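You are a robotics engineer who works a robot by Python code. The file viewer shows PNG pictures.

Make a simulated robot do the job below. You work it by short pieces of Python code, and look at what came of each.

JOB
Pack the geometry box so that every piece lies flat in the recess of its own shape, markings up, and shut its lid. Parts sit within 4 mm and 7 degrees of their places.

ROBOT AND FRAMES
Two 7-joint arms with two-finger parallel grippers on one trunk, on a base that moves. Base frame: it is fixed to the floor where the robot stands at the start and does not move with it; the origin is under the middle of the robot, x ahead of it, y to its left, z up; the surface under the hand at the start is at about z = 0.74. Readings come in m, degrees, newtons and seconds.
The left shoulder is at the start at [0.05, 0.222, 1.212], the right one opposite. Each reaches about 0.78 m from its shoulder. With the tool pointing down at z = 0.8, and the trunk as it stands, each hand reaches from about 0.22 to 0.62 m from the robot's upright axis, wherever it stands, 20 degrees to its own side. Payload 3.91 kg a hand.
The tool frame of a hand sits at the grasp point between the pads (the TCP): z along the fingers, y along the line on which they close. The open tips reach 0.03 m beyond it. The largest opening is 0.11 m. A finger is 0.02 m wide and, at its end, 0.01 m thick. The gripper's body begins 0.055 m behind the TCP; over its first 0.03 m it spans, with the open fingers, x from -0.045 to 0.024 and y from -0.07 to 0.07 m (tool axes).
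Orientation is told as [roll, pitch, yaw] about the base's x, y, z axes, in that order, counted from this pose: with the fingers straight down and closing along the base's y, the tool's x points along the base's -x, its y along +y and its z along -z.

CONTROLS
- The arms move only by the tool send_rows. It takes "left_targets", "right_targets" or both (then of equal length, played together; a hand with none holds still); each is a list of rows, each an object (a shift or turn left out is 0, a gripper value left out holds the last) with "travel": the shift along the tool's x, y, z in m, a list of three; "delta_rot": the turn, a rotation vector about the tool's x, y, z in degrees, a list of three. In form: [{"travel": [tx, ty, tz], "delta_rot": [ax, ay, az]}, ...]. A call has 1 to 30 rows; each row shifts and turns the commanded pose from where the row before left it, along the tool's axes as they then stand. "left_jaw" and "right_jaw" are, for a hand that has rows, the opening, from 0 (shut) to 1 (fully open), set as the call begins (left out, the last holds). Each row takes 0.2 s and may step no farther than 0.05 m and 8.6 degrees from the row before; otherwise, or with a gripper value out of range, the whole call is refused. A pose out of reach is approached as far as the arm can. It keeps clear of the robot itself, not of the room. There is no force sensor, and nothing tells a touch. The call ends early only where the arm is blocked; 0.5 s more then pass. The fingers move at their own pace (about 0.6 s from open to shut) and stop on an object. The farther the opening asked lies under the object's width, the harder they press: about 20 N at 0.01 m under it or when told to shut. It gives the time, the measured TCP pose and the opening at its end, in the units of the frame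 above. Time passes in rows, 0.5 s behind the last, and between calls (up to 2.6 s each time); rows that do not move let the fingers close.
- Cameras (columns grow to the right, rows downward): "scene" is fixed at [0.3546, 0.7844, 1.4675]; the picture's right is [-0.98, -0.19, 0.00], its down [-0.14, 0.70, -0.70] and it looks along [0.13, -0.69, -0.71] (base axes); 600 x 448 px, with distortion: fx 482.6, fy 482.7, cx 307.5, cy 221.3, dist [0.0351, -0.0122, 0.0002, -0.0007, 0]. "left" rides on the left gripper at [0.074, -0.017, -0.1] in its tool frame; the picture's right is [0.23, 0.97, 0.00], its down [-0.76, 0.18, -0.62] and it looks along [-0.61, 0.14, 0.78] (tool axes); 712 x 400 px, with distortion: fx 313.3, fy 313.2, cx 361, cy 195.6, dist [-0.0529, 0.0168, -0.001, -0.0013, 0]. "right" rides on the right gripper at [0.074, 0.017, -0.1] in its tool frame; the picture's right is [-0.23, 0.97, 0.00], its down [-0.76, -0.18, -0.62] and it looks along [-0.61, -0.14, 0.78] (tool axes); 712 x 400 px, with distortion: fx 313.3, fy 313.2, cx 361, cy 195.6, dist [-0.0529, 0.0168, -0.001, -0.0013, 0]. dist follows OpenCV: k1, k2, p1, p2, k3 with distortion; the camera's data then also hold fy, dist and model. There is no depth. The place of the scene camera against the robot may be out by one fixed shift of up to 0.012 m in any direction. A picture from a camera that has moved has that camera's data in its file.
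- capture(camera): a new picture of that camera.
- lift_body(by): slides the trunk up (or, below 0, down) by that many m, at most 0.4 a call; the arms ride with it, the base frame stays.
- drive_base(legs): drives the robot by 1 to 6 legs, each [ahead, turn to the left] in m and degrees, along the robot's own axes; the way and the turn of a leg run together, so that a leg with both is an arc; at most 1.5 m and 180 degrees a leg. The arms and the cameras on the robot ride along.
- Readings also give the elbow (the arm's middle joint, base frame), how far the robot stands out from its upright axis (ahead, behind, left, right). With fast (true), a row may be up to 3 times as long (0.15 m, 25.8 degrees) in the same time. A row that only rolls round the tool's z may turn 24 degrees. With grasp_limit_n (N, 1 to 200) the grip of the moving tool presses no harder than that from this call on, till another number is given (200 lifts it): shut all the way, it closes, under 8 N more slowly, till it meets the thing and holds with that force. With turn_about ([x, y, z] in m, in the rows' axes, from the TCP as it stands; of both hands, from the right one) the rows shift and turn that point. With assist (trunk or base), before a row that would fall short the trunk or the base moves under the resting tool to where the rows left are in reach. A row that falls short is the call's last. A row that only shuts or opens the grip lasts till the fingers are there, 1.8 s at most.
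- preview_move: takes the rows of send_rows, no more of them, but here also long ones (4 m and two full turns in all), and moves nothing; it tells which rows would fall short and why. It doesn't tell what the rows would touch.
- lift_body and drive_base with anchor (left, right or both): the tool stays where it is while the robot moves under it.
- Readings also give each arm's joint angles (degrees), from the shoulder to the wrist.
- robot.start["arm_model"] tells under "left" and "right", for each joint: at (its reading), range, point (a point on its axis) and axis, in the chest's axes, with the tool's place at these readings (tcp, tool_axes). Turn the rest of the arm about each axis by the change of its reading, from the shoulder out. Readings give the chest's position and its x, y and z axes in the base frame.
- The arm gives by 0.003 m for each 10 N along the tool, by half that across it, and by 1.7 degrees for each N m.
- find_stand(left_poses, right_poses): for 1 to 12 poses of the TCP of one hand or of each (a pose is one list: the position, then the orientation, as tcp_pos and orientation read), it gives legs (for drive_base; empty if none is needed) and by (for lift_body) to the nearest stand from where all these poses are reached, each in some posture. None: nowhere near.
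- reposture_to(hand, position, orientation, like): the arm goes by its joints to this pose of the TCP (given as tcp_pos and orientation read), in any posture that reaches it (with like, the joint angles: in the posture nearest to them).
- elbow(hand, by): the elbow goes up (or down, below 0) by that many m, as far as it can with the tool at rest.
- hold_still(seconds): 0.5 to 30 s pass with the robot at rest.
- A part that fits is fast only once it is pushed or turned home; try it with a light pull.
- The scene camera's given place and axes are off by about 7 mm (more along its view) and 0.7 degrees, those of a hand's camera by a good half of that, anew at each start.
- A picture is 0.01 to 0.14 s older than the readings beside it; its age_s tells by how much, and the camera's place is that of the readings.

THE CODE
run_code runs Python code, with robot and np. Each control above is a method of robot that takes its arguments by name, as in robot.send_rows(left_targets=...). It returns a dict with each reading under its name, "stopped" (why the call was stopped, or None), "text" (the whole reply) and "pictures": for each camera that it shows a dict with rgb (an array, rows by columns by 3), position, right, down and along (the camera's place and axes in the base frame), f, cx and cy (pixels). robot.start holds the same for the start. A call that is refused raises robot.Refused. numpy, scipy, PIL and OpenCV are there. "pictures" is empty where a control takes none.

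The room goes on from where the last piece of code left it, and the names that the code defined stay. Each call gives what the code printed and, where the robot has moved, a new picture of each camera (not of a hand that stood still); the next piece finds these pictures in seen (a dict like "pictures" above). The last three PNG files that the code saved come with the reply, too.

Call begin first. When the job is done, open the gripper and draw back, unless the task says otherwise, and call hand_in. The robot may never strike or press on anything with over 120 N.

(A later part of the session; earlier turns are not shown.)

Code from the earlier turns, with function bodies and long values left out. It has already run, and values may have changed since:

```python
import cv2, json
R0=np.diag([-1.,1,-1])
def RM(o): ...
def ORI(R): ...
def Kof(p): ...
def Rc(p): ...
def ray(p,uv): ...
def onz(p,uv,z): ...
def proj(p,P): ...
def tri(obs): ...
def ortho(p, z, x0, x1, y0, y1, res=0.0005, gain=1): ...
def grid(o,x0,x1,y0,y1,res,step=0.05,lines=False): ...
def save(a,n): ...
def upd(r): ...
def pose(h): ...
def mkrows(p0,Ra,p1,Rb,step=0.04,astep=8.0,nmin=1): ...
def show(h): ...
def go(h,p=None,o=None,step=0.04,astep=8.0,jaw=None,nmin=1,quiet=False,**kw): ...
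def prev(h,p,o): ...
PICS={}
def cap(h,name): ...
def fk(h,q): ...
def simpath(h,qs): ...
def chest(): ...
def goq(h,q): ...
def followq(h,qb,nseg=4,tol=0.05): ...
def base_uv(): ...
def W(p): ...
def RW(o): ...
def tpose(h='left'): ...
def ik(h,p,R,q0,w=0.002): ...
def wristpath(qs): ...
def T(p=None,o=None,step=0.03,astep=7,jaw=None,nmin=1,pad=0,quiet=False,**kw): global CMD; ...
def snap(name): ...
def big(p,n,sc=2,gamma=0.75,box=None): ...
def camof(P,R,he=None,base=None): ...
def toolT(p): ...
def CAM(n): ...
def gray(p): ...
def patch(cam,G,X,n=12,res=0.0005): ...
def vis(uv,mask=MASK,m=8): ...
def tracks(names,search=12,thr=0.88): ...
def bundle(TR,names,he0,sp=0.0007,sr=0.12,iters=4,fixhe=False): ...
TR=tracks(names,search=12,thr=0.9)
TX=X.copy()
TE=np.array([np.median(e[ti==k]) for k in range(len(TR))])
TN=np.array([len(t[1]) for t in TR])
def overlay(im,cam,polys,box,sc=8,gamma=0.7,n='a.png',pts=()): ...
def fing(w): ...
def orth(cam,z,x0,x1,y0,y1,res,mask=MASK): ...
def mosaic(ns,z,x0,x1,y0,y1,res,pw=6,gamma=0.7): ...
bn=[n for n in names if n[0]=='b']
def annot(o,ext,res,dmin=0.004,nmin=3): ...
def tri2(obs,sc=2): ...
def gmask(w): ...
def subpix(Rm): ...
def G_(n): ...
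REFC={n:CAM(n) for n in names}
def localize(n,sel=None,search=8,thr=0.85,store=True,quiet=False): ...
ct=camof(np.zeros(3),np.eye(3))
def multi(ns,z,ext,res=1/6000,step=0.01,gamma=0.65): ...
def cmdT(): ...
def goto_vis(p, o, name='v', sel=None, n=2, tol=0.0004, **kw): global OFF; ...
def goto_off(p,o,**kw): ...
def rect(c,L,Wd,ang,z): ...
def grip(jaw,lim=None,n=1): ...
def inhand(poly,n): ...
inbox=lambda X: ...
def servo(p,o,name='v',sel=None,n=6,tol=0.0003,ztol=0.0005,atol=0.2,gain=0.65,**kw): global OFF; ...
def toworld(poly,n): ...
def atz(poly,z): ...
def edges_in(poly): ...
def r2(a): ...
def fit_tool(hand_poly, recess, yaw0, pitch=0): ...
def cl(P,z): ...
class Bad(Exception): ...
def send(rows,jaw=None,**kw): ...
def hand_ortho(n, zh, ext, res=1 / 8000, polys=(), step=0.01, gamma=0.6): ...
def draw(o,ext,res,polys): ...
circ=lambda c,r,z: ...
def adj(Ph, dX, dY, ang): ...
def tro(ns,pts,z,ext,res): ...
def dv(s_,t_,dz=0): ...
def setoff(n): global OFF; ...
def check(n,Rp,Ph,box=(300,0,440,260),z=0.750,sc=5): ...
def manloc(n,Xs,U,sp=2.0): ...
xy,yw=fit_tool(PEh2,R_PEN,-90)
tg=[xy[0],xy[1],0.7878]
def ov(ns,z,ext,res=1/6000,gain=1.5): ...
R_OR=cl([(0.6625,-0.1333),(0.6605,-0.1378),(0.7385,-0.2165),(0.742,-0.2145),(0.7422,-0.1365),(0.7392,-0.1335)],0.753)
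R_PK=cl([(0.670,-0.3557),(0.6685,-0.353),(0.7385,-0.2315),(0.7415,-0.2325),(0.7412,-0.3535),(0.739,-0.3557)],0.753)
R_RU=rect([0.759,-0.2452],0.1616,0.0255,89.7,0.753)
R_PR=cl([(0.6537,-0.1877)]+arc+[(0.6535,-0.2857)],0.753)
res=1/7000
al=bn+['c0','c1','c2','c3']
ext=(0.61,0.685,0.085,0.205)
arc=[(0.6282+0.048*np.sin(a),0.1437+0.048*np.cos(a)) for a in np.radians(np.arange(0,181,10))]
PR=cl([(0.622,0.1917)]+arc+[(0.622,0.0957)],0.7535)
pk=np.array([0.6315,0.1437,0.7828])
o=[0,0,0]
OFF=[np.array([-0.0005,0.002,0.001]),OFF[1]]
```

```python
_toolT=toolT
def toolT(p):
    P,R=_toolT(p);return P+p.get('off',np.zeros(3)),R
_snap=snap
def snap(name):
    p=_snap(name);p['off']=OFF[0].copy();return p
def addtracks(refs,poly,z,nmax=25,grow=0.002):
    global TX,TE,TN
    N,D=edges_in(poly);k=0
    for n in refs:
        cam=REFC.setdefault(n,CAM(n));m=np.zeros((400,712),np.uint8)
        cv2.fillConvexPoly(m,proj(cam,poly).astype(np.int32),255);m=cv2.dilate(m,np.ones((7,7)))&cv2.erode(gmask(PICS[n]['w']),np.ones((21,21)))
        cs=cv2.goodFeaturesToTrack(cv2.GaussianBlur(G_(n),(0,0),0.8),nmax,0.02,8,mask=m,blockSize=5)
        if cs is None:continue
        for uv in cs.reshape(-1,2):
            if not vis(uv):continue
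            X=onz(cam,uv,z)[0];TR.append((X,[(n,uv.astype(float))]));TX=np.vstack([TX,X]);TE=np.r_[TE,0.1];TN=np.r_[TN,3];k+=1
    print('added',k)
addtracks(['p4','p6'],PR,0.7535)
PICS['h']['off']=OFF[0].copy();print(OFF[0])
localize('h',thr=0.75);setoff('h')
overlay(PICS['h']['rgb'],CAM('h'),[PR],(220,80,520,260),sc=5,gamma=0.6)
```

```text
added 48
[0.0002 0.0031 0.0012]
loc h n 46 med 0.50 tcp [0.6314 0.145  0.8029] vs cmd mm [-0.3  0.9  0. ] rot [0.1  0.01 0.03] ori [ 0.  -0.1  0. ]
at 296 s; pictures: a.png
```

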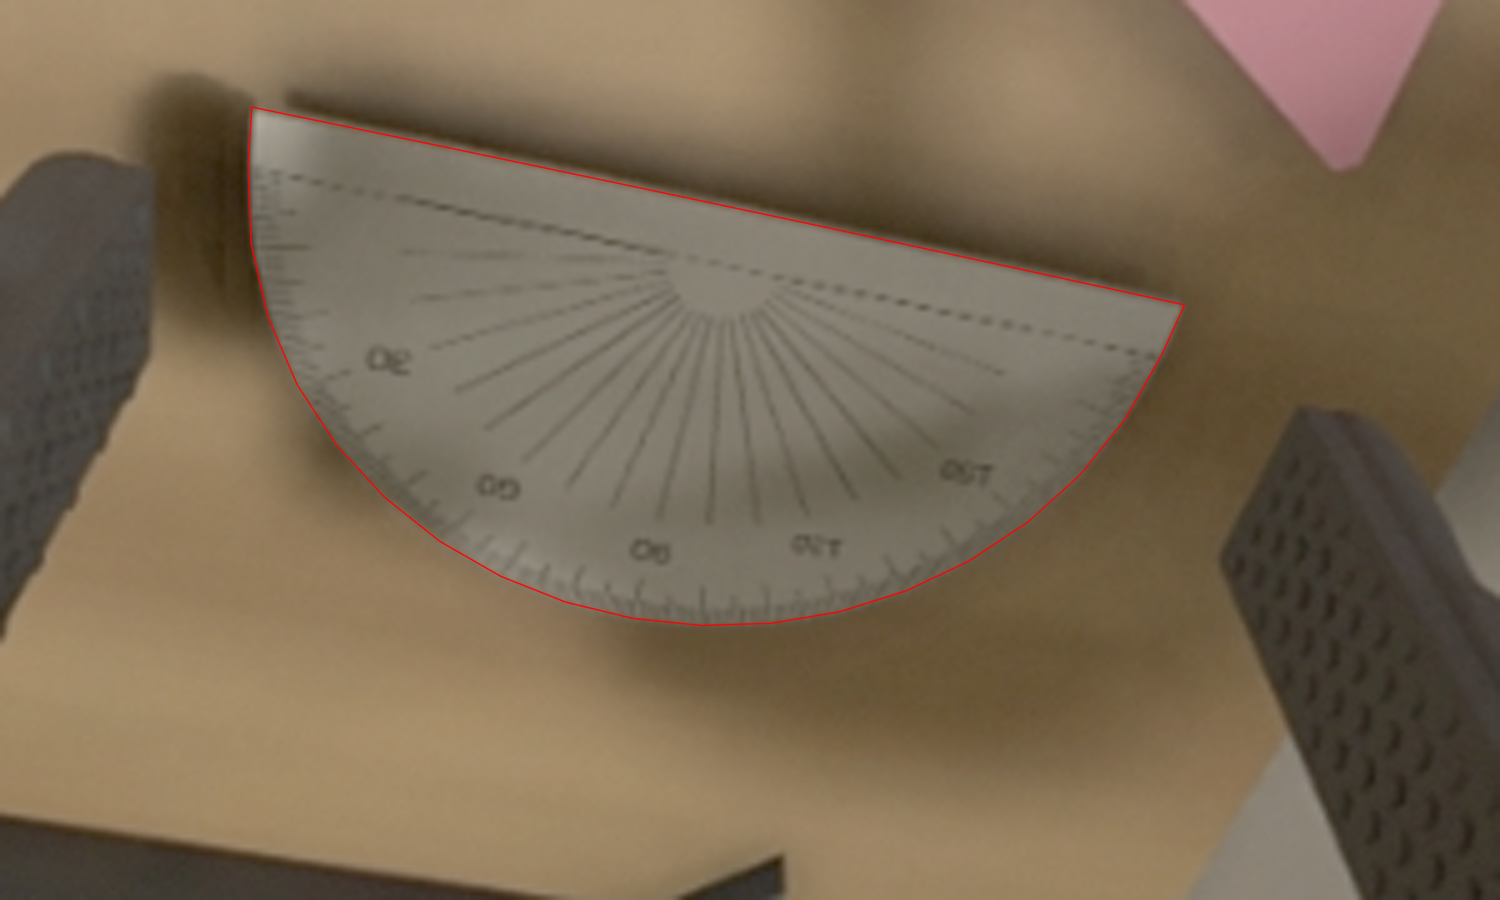

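```python
_loc=localize
def localize(n,sel=None,search=8,thr=0.8,store=True,quiet=False): return _loc(n,sel,search,thr,store,quiet)
servo(pk,o,'g0',n=4,tol=0.0005,ztol=0.0005,step=0.008,gain=0.5)
grip(0,7,4)
snap('g1');L=localize('g1')
goto_off(pk+[0,0,0.025],o,step=0.006,pad=1);snap('g2')
PRh=inhand(PR,'g1');print(PRh[[0,10,-2]]);zh=PRh[:,2].mean()
ext=(-0.02,0.055,-0.06,0.06)
save(np.vstack([hand_ortho(n,zh,ext,polys=[PRh]) for n in('g1','g2')]),'a.png')
```

```text
miss mm [ 0.18 -0.18 -0.07] deg [-0.1  -0.1   0.13] w 0.1068
grip w 0.0955 t 298.9
loc g1 n 30 med 0.44 tcp [0.6317 0.1436 0.7825] vs cmd mm [-0.   0.1 -0.3] rot [0.01 0.   0.06] ori [-0.1 -0.1  0.1]
T [0.6324 0.1428 0.8066] [0.1 0.4 0.1] err [ 0.9  2.9 -0.1] [ 0.05 -0.1   0.04] w 0.0955 j [92, 134, -116, 128, 73, -73, 49]
[[ 0.0097  0.0482  0.0289]
 [-0.0445  0.0001  0.029 ]
 [ 0.0098 -0.0478  0.029 ]]
at 301 s; pictures: scene, left, a.png
```

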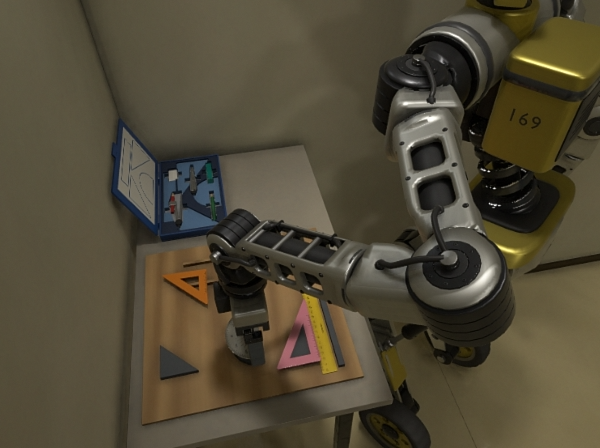

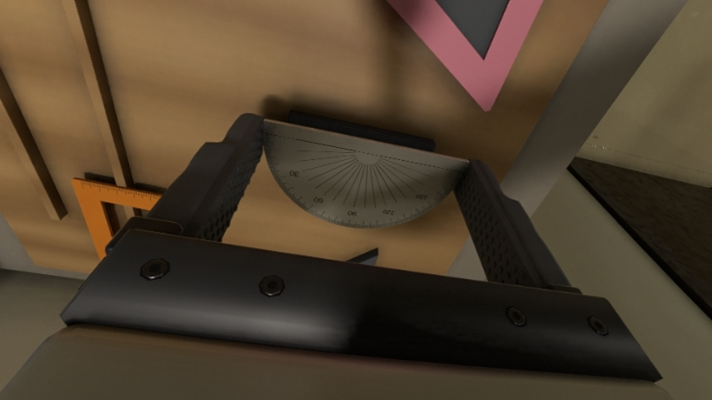

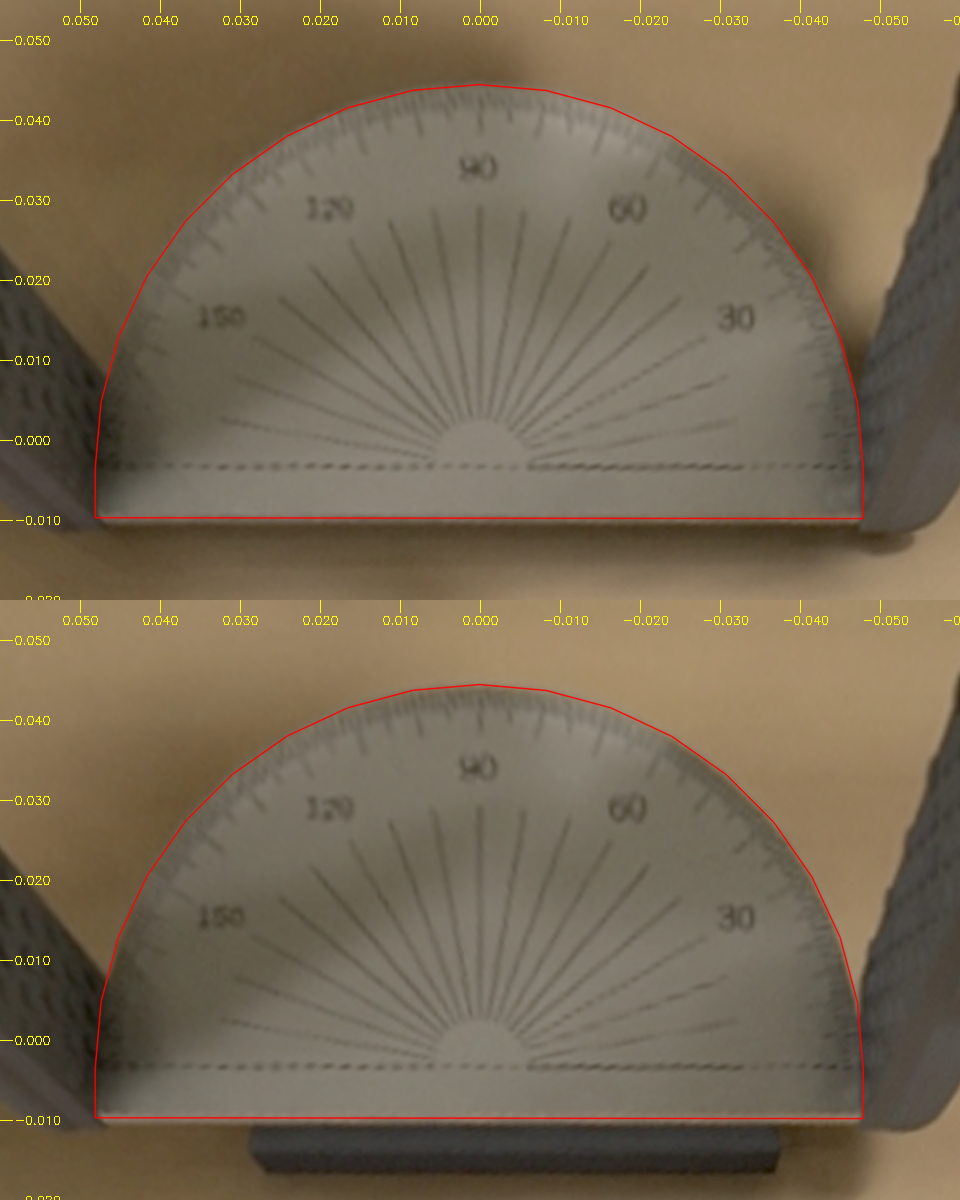

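```python
xy,yw=fit_tool(PRh,R_PR,0)
goto_off([0.66,0.10,0.835],o,step=0.025)
goto_off([0.67,-0.10,0.835],o,step=0.025)
OFF=[np.array([-0.0025,0.0023,0.0005]),OFF[1]]
goto_off([xy[0],xy[1],0.83],[0,0,yw],step=0.025)
servo([xy[0],xy[1],0.803],[0,0,yw],'h',sel=inbox,n=2,tol=0.0007,ztol=0.001,step=0.015)
tg=[xy[0],xy[1],0.7878]
servo(tg,[0,0,yw],'r0',sel=inbox,step=0.008,n=10,tol=0.0003,atol=0.2,ztol=0.0006,gain=0.5)
check('r0',R_PR,PRh,box=(240,95,500,245),z=0.753,sc=5)
overlay(PICS['h']['rgb'],CAM('h'),[R_PR,toworld(PRh,'h')],(240,85,500,245),sc=5,gamma=0.55,n='b.png');
```

```text
fit [ 663.6035 -236.8671   -0.0548] clear [0.99 1.05 1.17 1.29 1.39 1.49 1.57 1.63 1.67 1.69 1.69 1.67 1.63 1.57 1.49 1.39 1.28 1.17 1.05 1.   0.29]
T [0.6602 0.0997 0.8353] [0.1 0.4 0.1] err [0.3 3.5 1.4] [ 0.05 -0.1   0.04] w 0.0955 j [96, 124, -112, 126, 77, -79, 56]
T [ 0.6674 -0.1022  0.8333] [0.2 0.4 0.2] err [-2.5  1.6 -0.6] [ 0.15 -0.1   0.14] w 0.0955 j [95, 80, -114, 117, 82, -72, 90]
T [ 0.6643 -0.2372  0.8297] [0.2 0.4 0.1] err [-1.8  1.9  0.2] [ 0.15 -0.1   0.09] w 0.0955 j [95, 53, -114, 98, 90, -69, 96]
   miss mm [ 0.26 -0.28 -0.95] deg [0.1  0.34 0.07] w 0.0955
   miss mm [0.12 0.36 1.51] deg [-0.18  0.03 -0.5 ] w 0.0955
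   miss mm [0.19 0.11 0.62] deg [ 0.19 -0.14 -0.06] w 0.0955
   miss mm [ 0.17 -0.   -0.47] deg [ 0.19 -0.14 -0.11] w 0.0955
clear [0.88 0.92 1.   1.09 1.16 1.24 1.3  1.36 1.4  1.43 1.45 1.45 1.44 1.42 1.38 1.33 1.27 1.2  1.12 1.1  0.45]
at 309 s; pictures: scene, left, a.png, b.png
```

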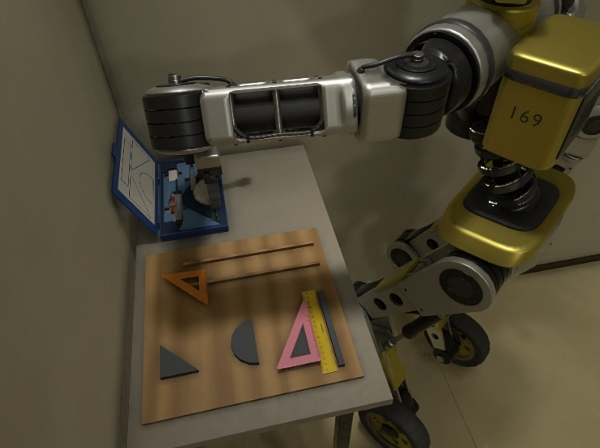

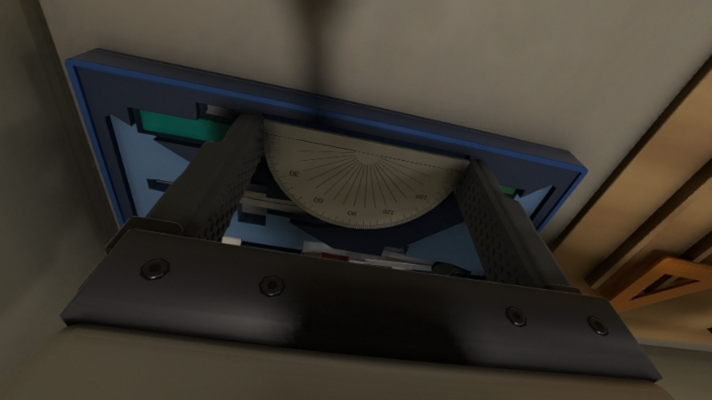

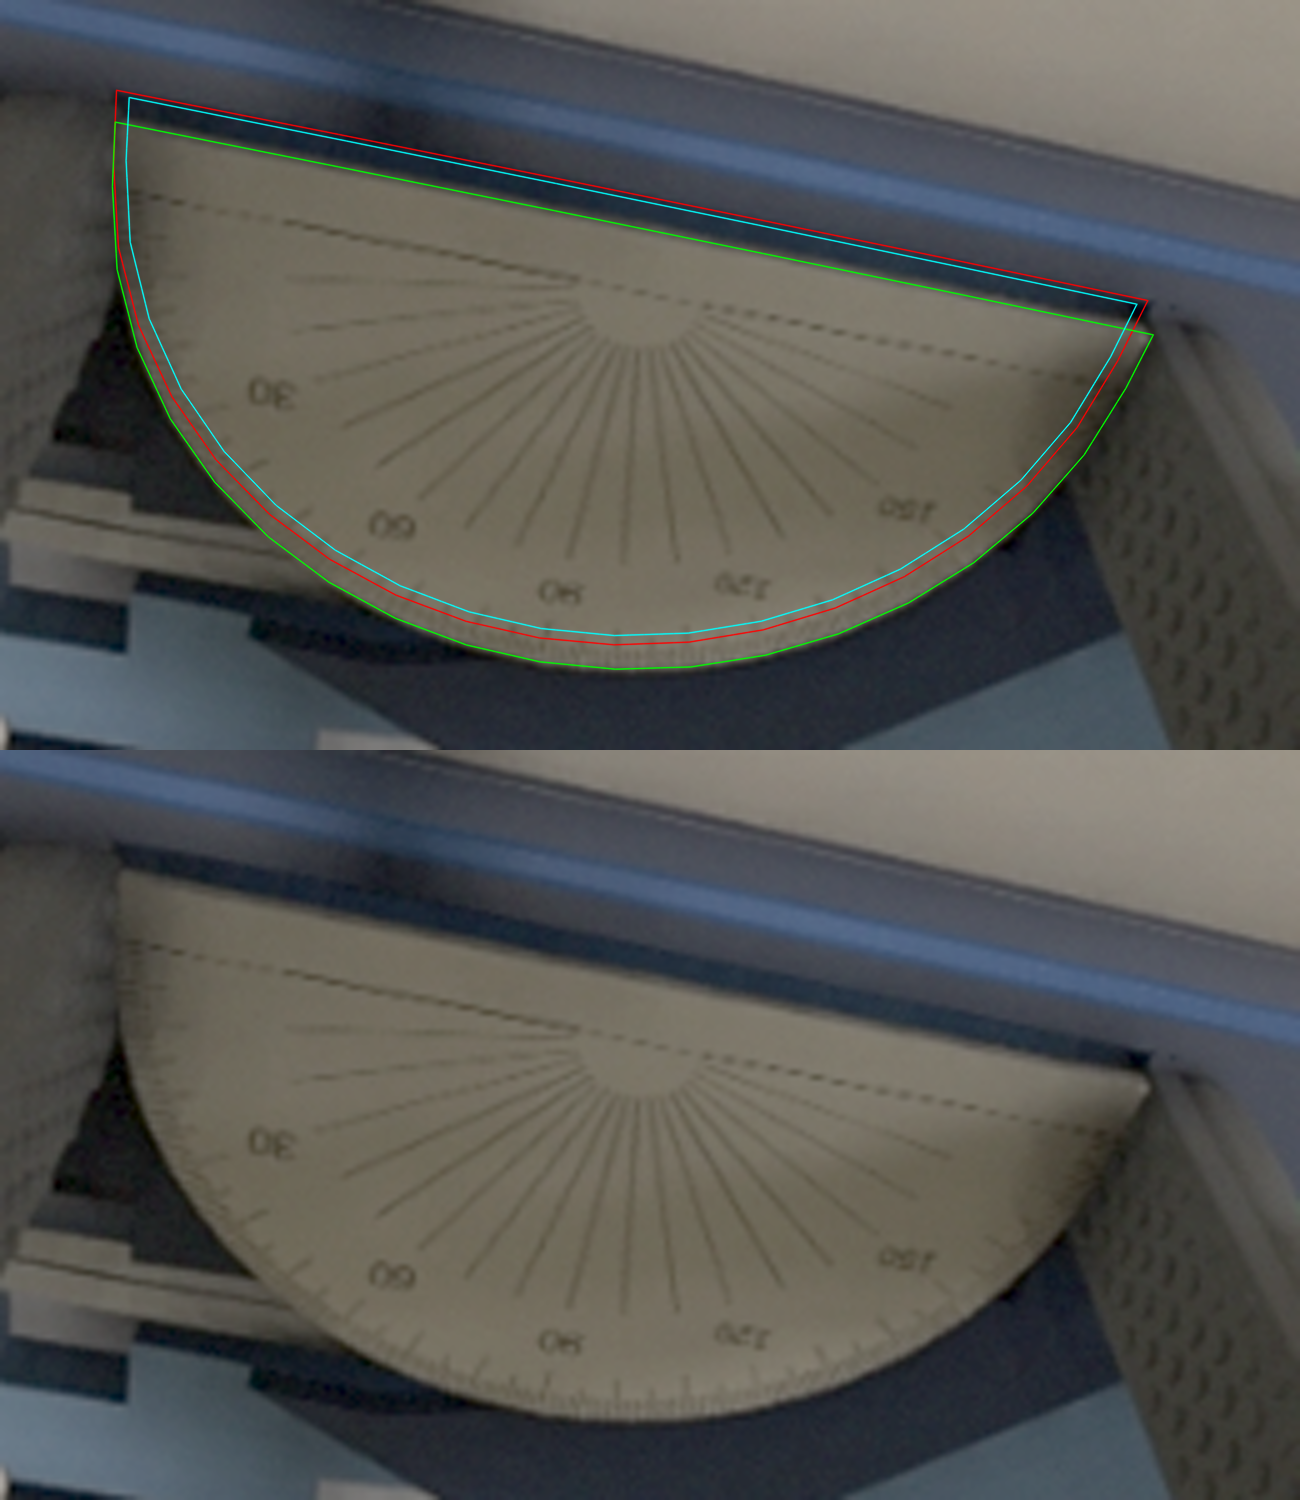

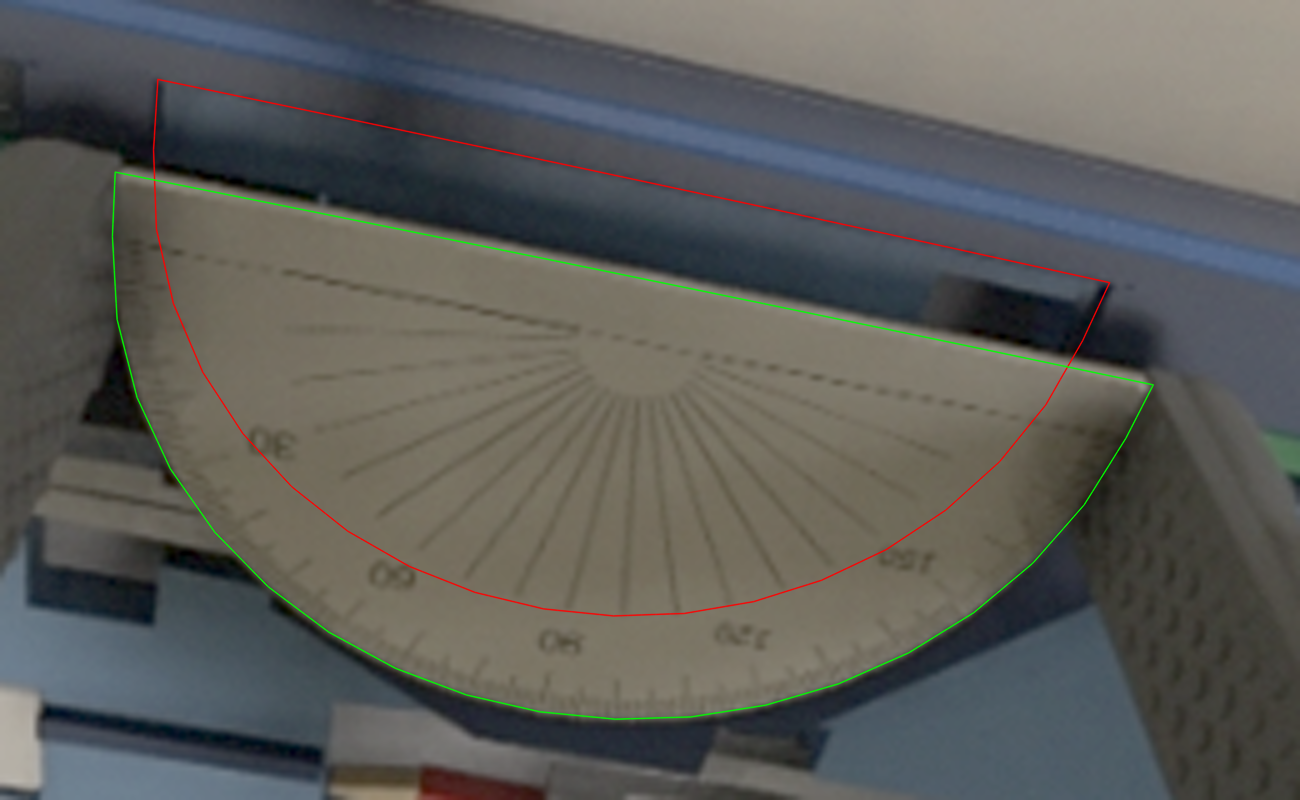

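```python
tg=[0.6642,-0.2369,0.7875]
L=servo(tg,[0,0,yw],'r0',sel=inbox,n=12,tol=0.0003,atol=0.2,ztol=0.0006,gain=0.5)
N,D=edges_in(R_PR);c_=(toworld(PRh,'r0')[:,:2]@N.T-D).min(0)*1e3;print(np.round(c_,2))
if c_.min()>0.6:
    grip(0.1015/0.11,None,3)
    snap('r1')
    goto_off([tg[0],tg[1],0.81],[0,0,yw],step=0.01)
    goto_off([0.70,-0.237,0.83],[0,0,0],pad=2);snap('r2');localize('r2',sel=inbox)
    a=overlay(PICS['r1']['rgb'],ct,[],(240,95,500,245),sc=5,gamma=0.55,n=None);b=overlay(PICS['r2']['rgb'],CAM('r2'),[R_PR],(240,5,500,155),sc=5,gamma=0.55,n=None)
    save(np.vstack([a,b]),'a.png')
```

```text
miss mm [-0.39  0.23 -0.09] deg [-0.27 -0.07 -0.16] w 0.0955
   miss mm [-0.47  0.26  0.9 ] deg [-0.29 -0.02 -0.14] w 0.0955
   miss mm [ 0.52 -0.09 -0.18] deg [ 0.18 -0.03  0.39] w 0.0955
   miss mm [-0.58 -0.08 -0.18] deg [ 0.16 -0.1   0.33] w 0.0955
   miss mm [ 0.67 -0.26 -0.28] deg [ 0.28  0.32 -0.16] w 0.0955
   miss mm [-0.16  0.11  0.73] deg [-0.38 -0.09 -0.14] w 0.0955
   miss mm [-0.21  0.1   0.63] deg [-0.36 -0.   -0.15] w 0.0955
   miss mm [-0.32 -0.2  -0.44] deg [ 0.23 -0.09 -0.14] w 0.0955
   miss mm [-0.32 -0.32 -0.41] deg [ 0.23 -0.17 -0.14] w 0.0955
   miss mm [ 0.6  -0.47 -0.4 ] deg [0.3  0.32 0.33] w 0.0955
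   miss mm [ 0.29 -0.09 -0.32] deg [-0.31  0.    0.33] w 0.0955
   miss mm [ 0.36 -0.09 -0.32] deg [-0.31 -0.   -0.17] w 0.0955
[1.24 1.23 1.18 1.12 1.06 0.99 0.93 0.87 0.81 0.75 0.7  0.66 0.63 0.61 0.61 0.61 0.62 0.65 0.68 0.73 1.11]
grip w 0.1012 t 318.4
T [ 0.6654 -0.2353  0.8106] [ 0.1  0.  -0.2] err [-0.5  3.4  0.4] [-0.08 -0.34 -0.52] w 0.1012 j [92, 52, -114, 97, 88, -67, 97]
T [ 0.7017 -0.2363  0.8308] [0.1 0.  0.1] err [-0.   2.4  0.6] [-0.08 -0.34 -0.27] w 0.1012 j [93, 53, -112, 91, 92, -70, 89]
loc r2 n 120 med 0.39 tcp [ 0.7001 -0.2367  0.8307] vs cmd mm [0.1 0.3 0.7] rot [ 0.04 -0.05 -0.07] ori [ 0.1 -0.1  0. ]
at 320 s; pictures: scene, left, a.png
```

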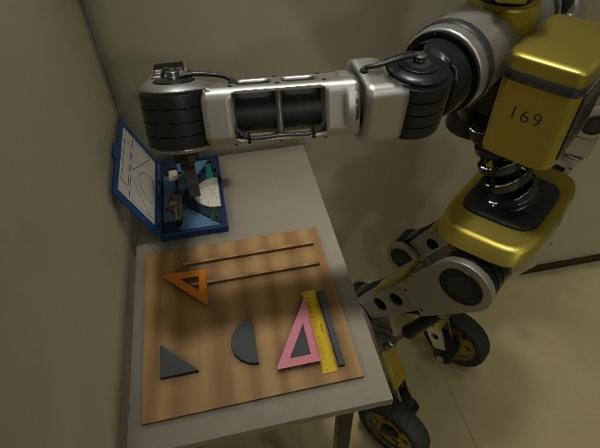

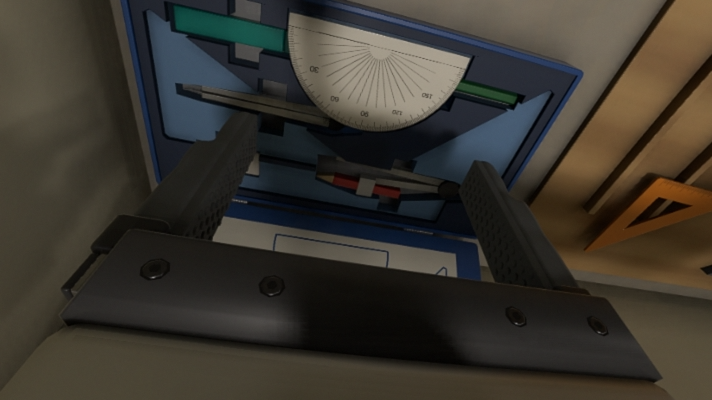

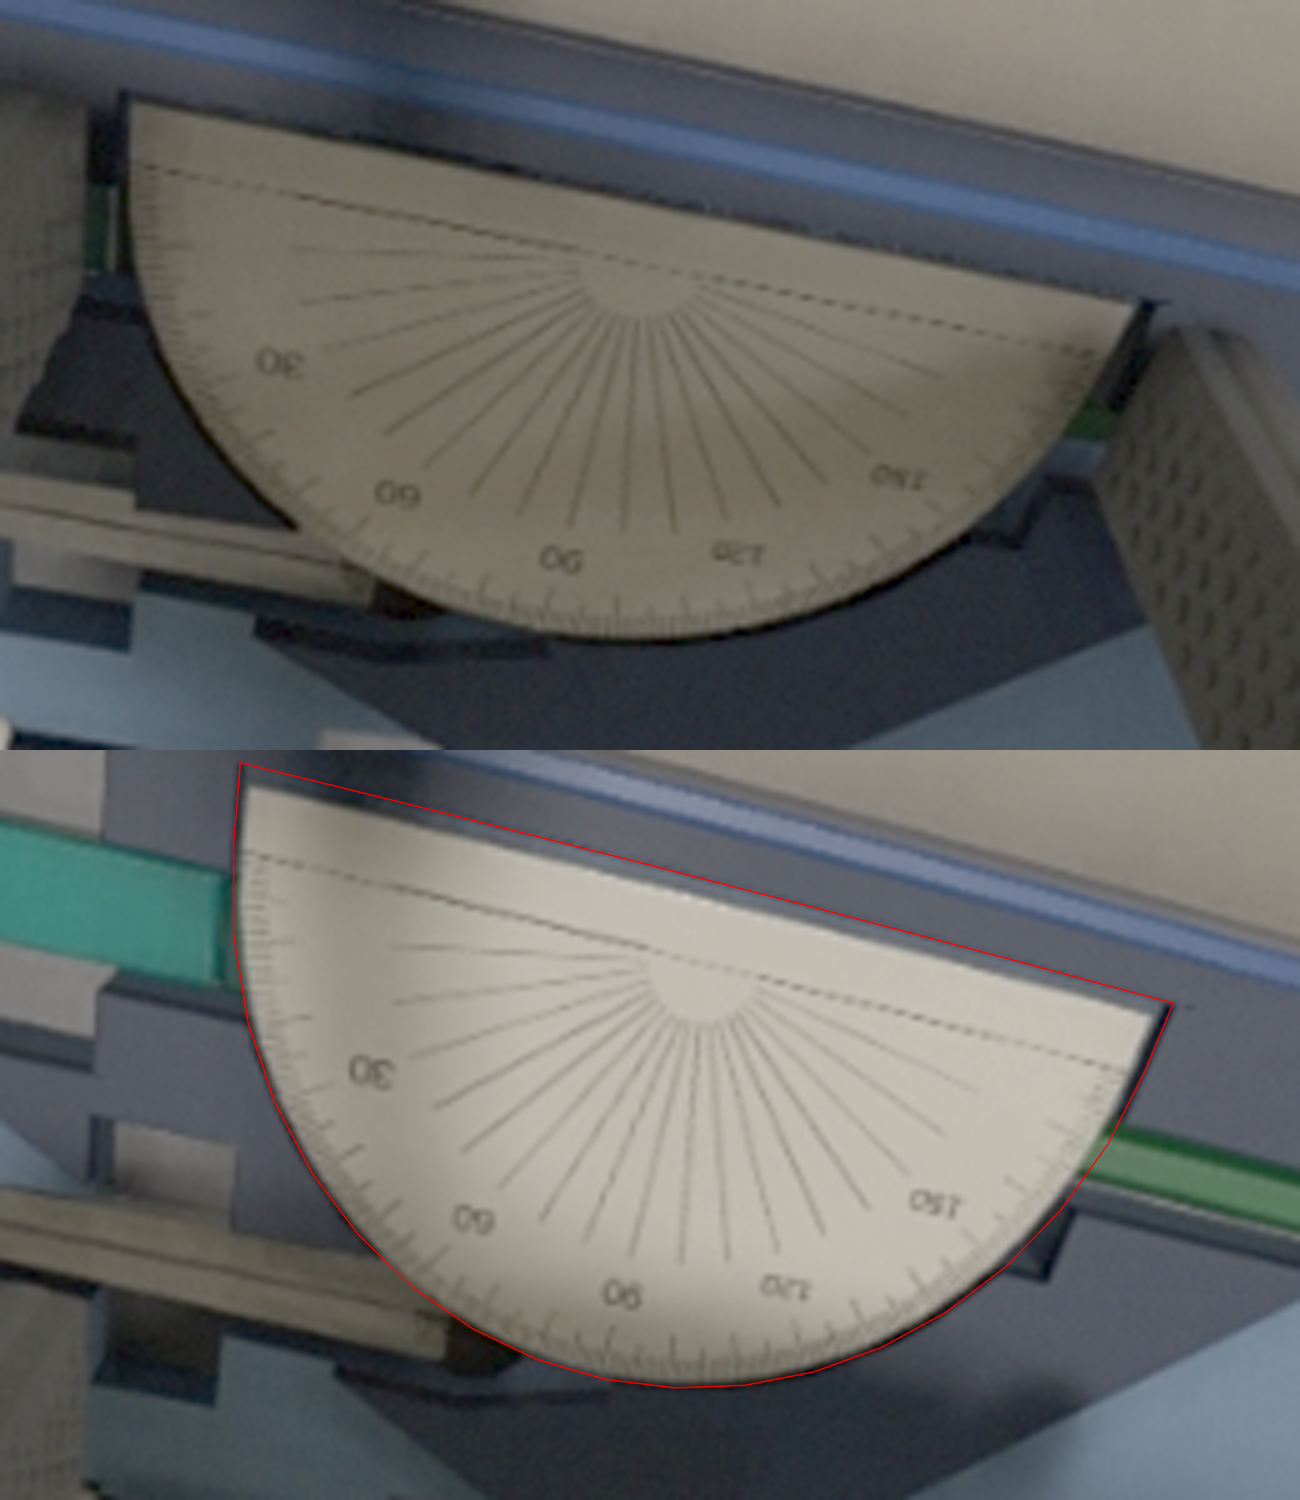

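```python
OR=cl([(0.6967,-0.023),(0.6978,-0.0242),(0.7753,-0.027),(0.7762,-0.0255),(0.7022,0.0553),(0.700,0.0547)],0.7535)
ORin=cl([(0.7117,-0.0103),(0.7458,-0.0118),(0.713,0.0235)],0.7535)
addtracks(['p1','p8'],OR,0.7535,nmax=14)
pk=np.array([0.7182,-0.0043,0.7828]);o=[0,0,-227.25]
grip(0.064/0.11,30,1)
goto_off([0.68,-0.08,0.84],[0,0,-60])
goto_off([0.69,-0.01,0.84],[0,0,-150])
OFF=[np.array([-0.001,0.0025,0.0005]),OFF[1]]
print(prev('left',W(pk),RW(o)))
goto_off(pk+[0,0,0.055],o)
servo(pk+[0,0,0.02],o,'h',n=3,tol=0.0006,ztol=0.001,step=0.012);show('left');localize('h')
overlay(PICS['h']['rgb'],CAM('h'),[OR,ORin],(240,10,500,260),sc=4,gamma=0.6);
```

```text
added 28
grip w 0.0643 t 321.2
T [ 0.6806 -0.0791  0.8394] [  0.1   0.1 -60.2] err [-1.1  2.7 -0.8] [-0.04 -0.38 -0.57] w 0.0643 j [100, 85, -117, 118, 82, -74, 25]
T [ 0.6922 -0.0113  0.8395] [  -0.4    0.2 -150. ] err [ 0.4  0.4 -0.7] [ 0.27 -0.31 -0.37] w 0.0643 j [99, 100, -114, 120, 80, -78, -75]
every row is in reach
T [ 0.7195 -0.004   0.8367] [ -0.2  -0.3 133.1] err [ 0.3  2.8 -0.6] [ 0.18 -0.28 -0.03] w 0.0643 j [96, 98, -111, 114, 82, -76, -157]
   miss mm [-0.53 -0.32  0.05] deg [0.37 0.01 0.33] w 0.0643
   miss mm [ 0.49 -0.16  0.17] deg [-0.15  0.02 -0.16] w 0.0643
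left [0.663  0.281  0.8032] [0.2, 0.1, 155.8] w 0.0643 j [92.4, 96.4, -114.9, 111.9, 81.0, -69.2, -157.9] elb [0.4638, 0.461, 1.0988] t 331.3
loc h n 56 med 0.84 tcp [ 0.7187 -0.0045  0.803 ] vs cmd mm [ 0.7 -0.   0.1] rot [ 0.06 -0.06  0.09] ori [  0.1   0.1 132.6]
at 331 s; pictures: scene, left, a.png
```

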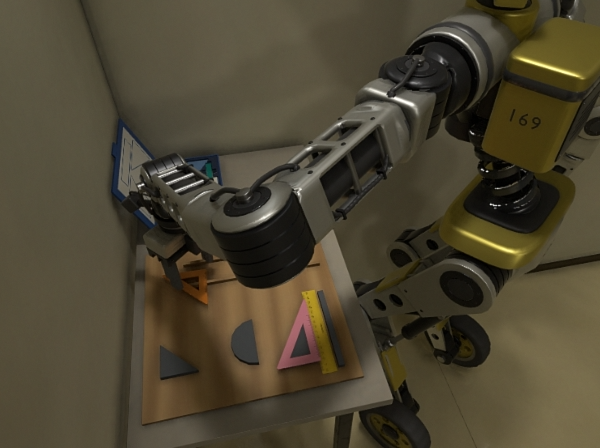

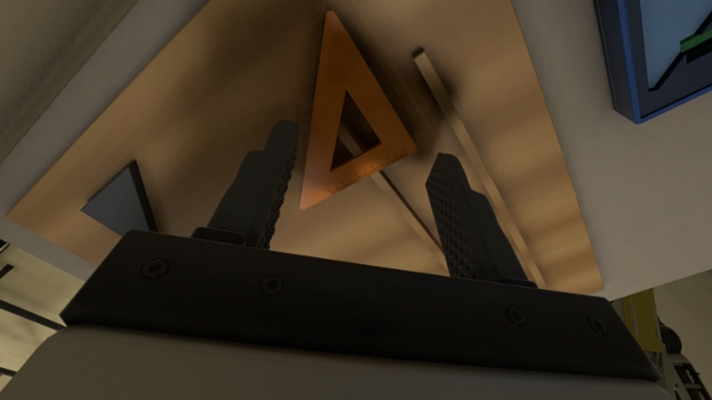

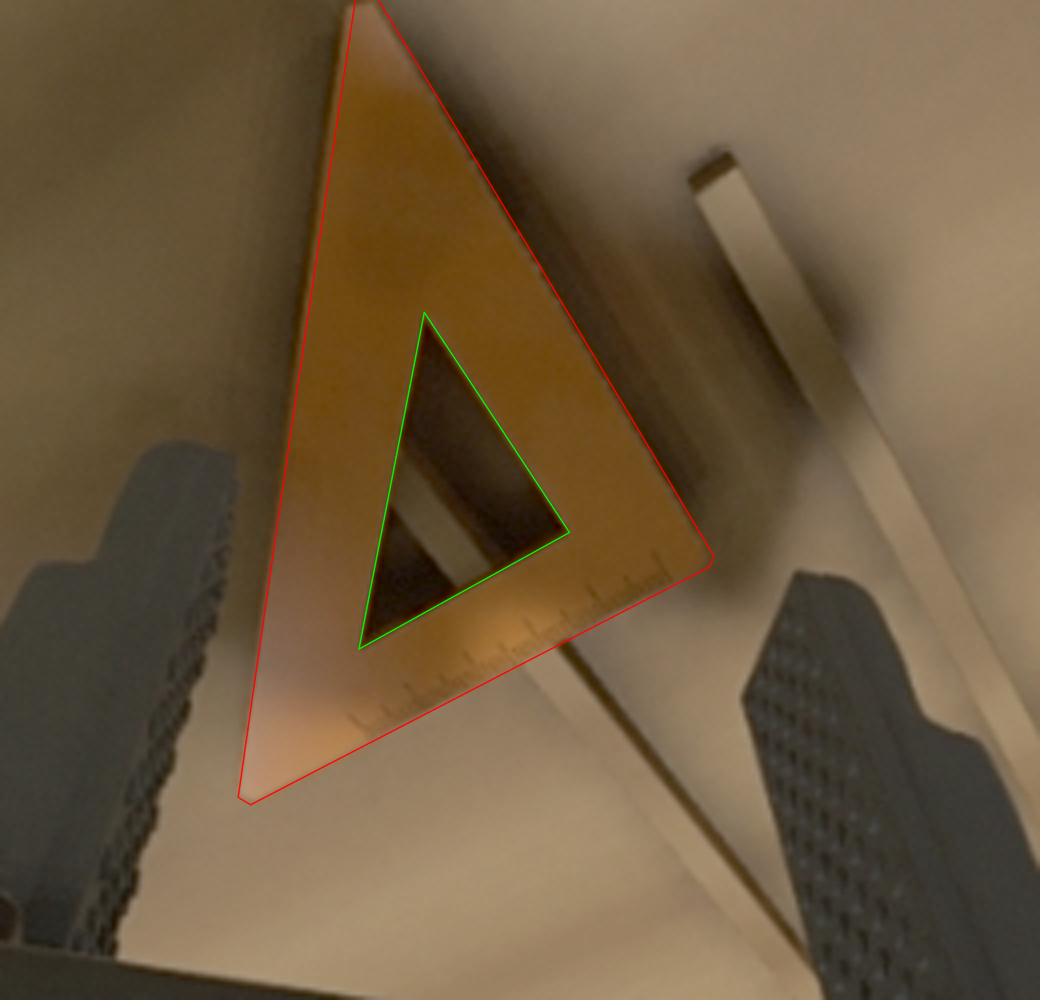

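```python
pk=np.array([0.7183,-0.0041,0.7825])
servo(pk,o,'g0',n=4,tol=0.0005,ztol=0.0005,step=0.008,gain=0.5)
grip(0,7,4)
snap('g1');L=localize('g1')
goto_off(pk+[0,0,0.025],o,step=0.006,pad=1);snap('g2')
ORh=inhand(OR,'g1');ORih=inhand(ORin,'g1');print(ORh);zh=ORh[:,2].mean()
ext=(-0.065,0.065,-0.04,0.04)
save(np.hstack([hand_ortho(n,zh,ext,1/7000,polys=[ORh,ORih]) for n in('g0','g1','g2')]),'a.png')
```

```text
miss mm [ 0.01  0.65 -0.06] deg [-0.22  0.06 -0.3 ] w 0.0643
   miss mm [-0.48 -0.15 -0.62] deg [ 0.46 -0.11  0.18] w 0.0643
   miss mm [-0.64  0.04 -0.83] deg [-0.03 -0.04  0.16] w 0.0643
   miss mm [ 0.52 -0.14  0.48] deg [-0.01 -0.02  0.18] w 0.0643
grip w 0.0564 t 336.1
loc g1 n 52 med 0.77 tcp [ 0.7188 -0.0041  0.7824] vs cmd mm [-0.   0.2 -0.6] rot [-0.01 -0.02 -0.06] ori [  0.2   0.  132.6]
T [ 0.719  -0.0047  0.807 ] [  0.2   0.  132.7] err [-0.2  1.7 -0.1] [-0.12 -0.23 -0.17] w 0.0564 j [91, 96, -113, 112, 81, -70, -158]
[[-0.0011  0.029   0.029 ]
 [ 0.0006  0.029   0.029 ]
 [ 0.0551 -0.0261  0.0288]
 [ 0.0546 -0.0278  0.0288]
 [-0.0549 -0.0281  0.0288]
 [-0.056  -0.0261  0.0288]
 [-0.0011  0.029   0.029 ]]
at 337 s; pictures: scene, left, a.png
```

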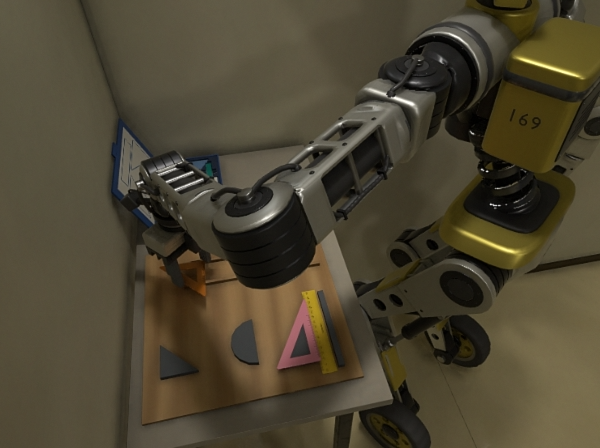

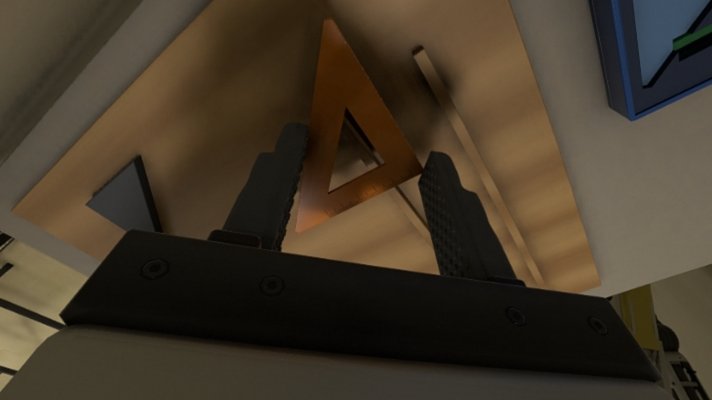

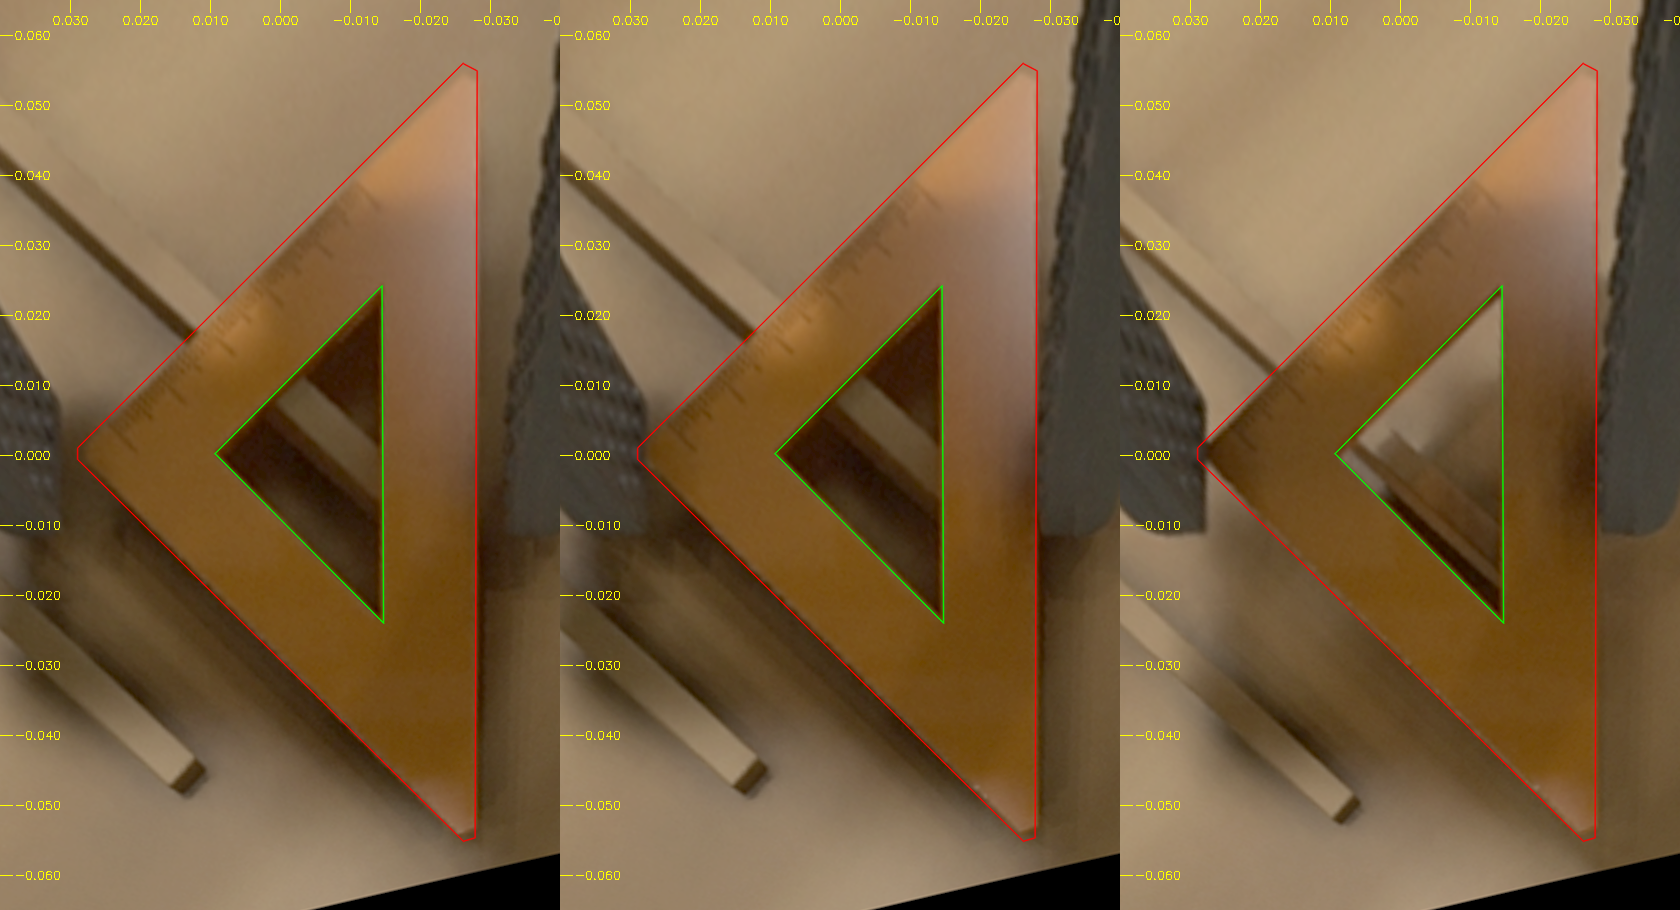

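```python
def edgepts(cam,poly,inner=False,th=0.0022,rng=3.0,trim=0.15,ns=14,mask=None,only_hidden=False):
    # returns for each edge of poly (closed, 3D): measured pixels and whether its side wall faces the camera
    poly=np.array(poly);c=poly[:-1].mean(0);im=cv2.GaussianBlur(cam['rgb'].astype(np.float32),(0,0),0.6);out=[]
    for k,(a,b) in enumerate(zip(poly[:-1],poly[1:])):
        if np.linalg.norm(b-a)<0.012:continue
        d=(b-a)/np.linalg.norm(b-a);nrm=np.array([-d[1],d[0],0])
        if (nrm@((a+b)/2-c)<0)!=inner:nrm=-nrm
        wall=(cam['position']-a)@nrm>0
        U=[]
        for t in np.linspace(trim,1-trim,ns):
            X=a+(b-a)*t;u=proj(cam,X)[0];tg_=proj(cam,X+d*0.001)[0]-u;tg_/=np.linalg.norm(tg_);nn=np.array([-tg_[1],tg_[0]])
            if not vis(u,mask if mask is not None else np.full((400,712),255,np.uint8),4):continue
            s_=np.arange(-rng-0.5,rng+0.51,0.25);pr=0
            for q in(-1,0,1):
                G=(u+q*tg_+s_[:,None]*nn).astype(np.float32);pr=pr+cv2.remap(im,G[None,:,0],G[None,:,1],cv2.INTER_CUBIC)[0]
            g=np.linalg.norm(pr[4:]-pr[:-4],axis=1);i=g.argmax()
            if i in(0,len(g)-1) or g[i]<18:continue
            di=0.5*(g[i-1]-g[i+1])/(g[i-1]-2*g[i]+g[i+1]);U.append(u+nn*(s_[i+2]+di*0.25))
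        if len(U)>=4:out.append((k,a,nrm,wall,np.array(U)))
    return out
def report(cam,polys,z):
    for poly,inner in polys:
        for k,a,nrm,wall,U in edgepts(cam,poly,inner):
            X=onz(cam,U,z);e=(X-a)@nrm*1e3;d=np.array([nrm[1],-nrm[0],0]);s_=(X-a)@d*1e3
            ok=np.abs(e-np.median(e))<0.5;sl=np.polyfit(s_[ok],e[ok],1)[0] if ok.sum()>3 else np.nan
            print('  in' if inner else '  out',k,'wall' if wall else '    ','off %.2f sd %.2f ang %.2f n %d  wallw %.2f'%(np.median(e),e[ok].std(),np.degrees(sl),ok.sum(),max(0,2.2*((cam['position']-a)@nrm)/(cam['position'][2]-z))))
for n in('p1','p8','p0','h','g1'):
    print(n);report(CAM(n),[(OR,False),(ORin,True)],0.7535)
print('g2 in hand');cam=camof(np.zeros(3),R0,base=PICS['g2']);report(cam,[(ORh@R0,False),(ORih@R0,True)],-zh)
```

```text
p1
  out 1 wall off 0.03 sd 0.20 ang -0.63 n 14  wallw 0.32
  out 3      off 0.86 sd 0.08 ang 0.13 n 14  wallw 0.00
  out 5 wall off -0.17 sd 0.06 ang 0.17 n 13  wallw 0.49
  in 0      off 0.07 sd 0.06 ang 0.37 n 14  wallw 0.00
  in 1 wall off -0.03 sd 0.12 ang -0.30 n 14  wallw 1.10
  in 2      off -0.16 sd 0.08 ang -0.31 n 14  wallw 0.00
p8
  out 1 wall off -0.10 sd 0.08 ang -0.21 n 14  wallw 0.79
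  out 3      off 0.93 sd 0.07 ang 0.13 n 14  wallw 0.00
  out 5      off -0.22 sd 0.04 ang 0.04 n 14  wallw 0.00
  in 0      off 0.19 sd 0.04 ang 0.07 n 14  wallw 0.00
  in 1 wall off -0.10 sd 0.11 ang -0.32 n 14  wallw 1.01
  in 2      off 0.02 sd 0.09 ang -0.25 n 14  wallw 0.00
p0
  out 1 wall off -0.04 sd 0.11 ang -0.31 n 14  wallw 0.28
  out 3      off 0.82 sd 0.07 ang 0.06 n 14  wallw 0.00
  out 5 wall off 0.06 sd 0.16 ang -0.07 n 13  wallw 0.82
  in 0      off 0.13 sd 0.08 ang 0.51 n 14  wallw 0.00
  in 1 wall off 0.16 sd 0.18 ang 0.04 n 14  wallw 1.23
  in 2      off -0.04 sd 0.11 ang -0.39 n 14  wallw 0.00
h
  out 1 wall off -0.26 sd 0.08 ang -0.17 n 14  wallw 0.26
  out 3      off 0.37 sd 0.23 ang 0.55 n 14  wallw 0.00
  out 5      off -0.41 sd 0.09 ang 0.13 n 14  wallw 0.00
  in 0      off 0.18 sd 0.04 ang 0.22 n 14  wallw 0.00
  in 1      off 0.10 sd 0.05 ang -0.18 n 14  wallw 0.00
  in 2 wall off -0.13 sd 0.06 ang -0.14 n 14  wallw 1.10
g1
  out 1 wall off -0.39 sd 0.13 ang -0.38 n 14  wallw 0.30
  out 3      off 0.03 sd 0.16 ang 0.32 n 13  wallw 0.00
  out 5      off -0.52 sd 0.13 ang -0.13 n 14  wallw 0.00
  in 0      off 0.25 sd 0.04 ang 0.05 n 14  wallw 0.00
  in 1      off 0.23 sd 0.07 ang -0.33 n 14  wallw 0.00
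  in 2 wall off -0.17 sd 0.04 ang -0.24 n 14  wallw 1.29
g2 in hand
  out 1 wall off -0.19 sd 0.15 ang -0.44 n 11  wallw 0.30
  out 3      off 0.30 sd 0.20 ang 0.08 n 9  wallw 0.00
  out 5      off -0.50 sd 0.06 ang 0.05 n 14  wallw 0.00
  in 0      off 0.25 sd 0.06 ang 0.26 n 14  wallw 0.00
  in 1      off 0.23 sd 0.08 ang -0.24 n 13  wallw 0.00
  in 2 wall off 0.78 sd 0.07 ang -0.45 n 14  wallw 1.28
at 337 s; pictures: none, as the robot has not moved
```

```python
from scipy.signal import find_peaks
from scipy.ndimage import gaussian_filter1d
def ticks(cam,a,b,off=(0.003,0.0036,0.0042,0.0048)):
    a=np.array(a);b=np.array(b);d=(b-a)/np.linalg.norm(b-a);nr=np.array([d[1],-d[0],0]);s_=np.arange(0,np.linalg.norm(b-a),0.00005);G=gray(cam);pr=0
    return a,d,nr,s_,G
def tickpos(cam,poly,e0,e1,off=(0.0032,0.0038,0.0044)):
    a=poly[e0];b=poly[e1];d=(b-a)/np.linalg.norm(b-a);nr=np.array([d[1],-d[0],0])
    if nr@(poly[:-1].mean(0)-a)<0:nr=-nr
    s_=np.arange(0.001,0.062,0.00005);G=np.log(gray(cam));pr=0
    for o_ in off:
        uv=proj(cam,a+s_[:,None]*d+nr*o_).astype(np.float32);pr=pr+cv2.remap(G,uv[None,:,0],uv[None,:,1],cv2.INTER_CUBIC)[0]
    pr=gaussian_filter1d(pr,30)-gaussian_filter1d(pr,4);pk_,_=find_peaks(pr,distance=150,height=0.03)
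    x_=s_[pk_]*1e3;k=np.round((x_-x_[0])/10);print(np.round(x_,2),'spacing',np.polyfit(k,x_,1))
for n in('p1','p8','p0','h','g0','g1'):
    print(n,end=' ');tickpos(CAM(n),OR,0,5)
print('g2',end=' ');tickpos(camof(np.zeros(3),R0,base=PICS['g2']),ORh@R0,0,5)
```

```text
p1 [ 5.35 15.25 25.25 35.4  45.4  55.5 ] spacing [10.0386  5.2619]
p8 code83:10: RuntimeWarning: divide by zero encountered in log
  s_=np.arange(0.001,0.062,0.00005);G=np.log(gray(cam));pr=0
[ 5.25 15.3  25.5  35.5  45.55 55.25] spacing [10.0214  5.3381]
p0 [10.15 25.25 35.4  45.45 55.4 ] spacing [9.1135 8.8122]
h [ 5.45 15.2  25.25 40.1  54.85] spacing [10.1608  5.8162]
g0 [ 5.5  15.4  25.2  35.2  45.   54.95] spacing [9.8871 5.4905]
g1 [ 5.6  15.45 25.2  35.1  44.8  54.75] spacing [9.82 5.6 ]
g2 [ 5.65 15.45 25.2  35.1  44.85 54.75] spacing [9.8171 5.6238]
at 337 s; pictures: none, as the robot has not moved
```

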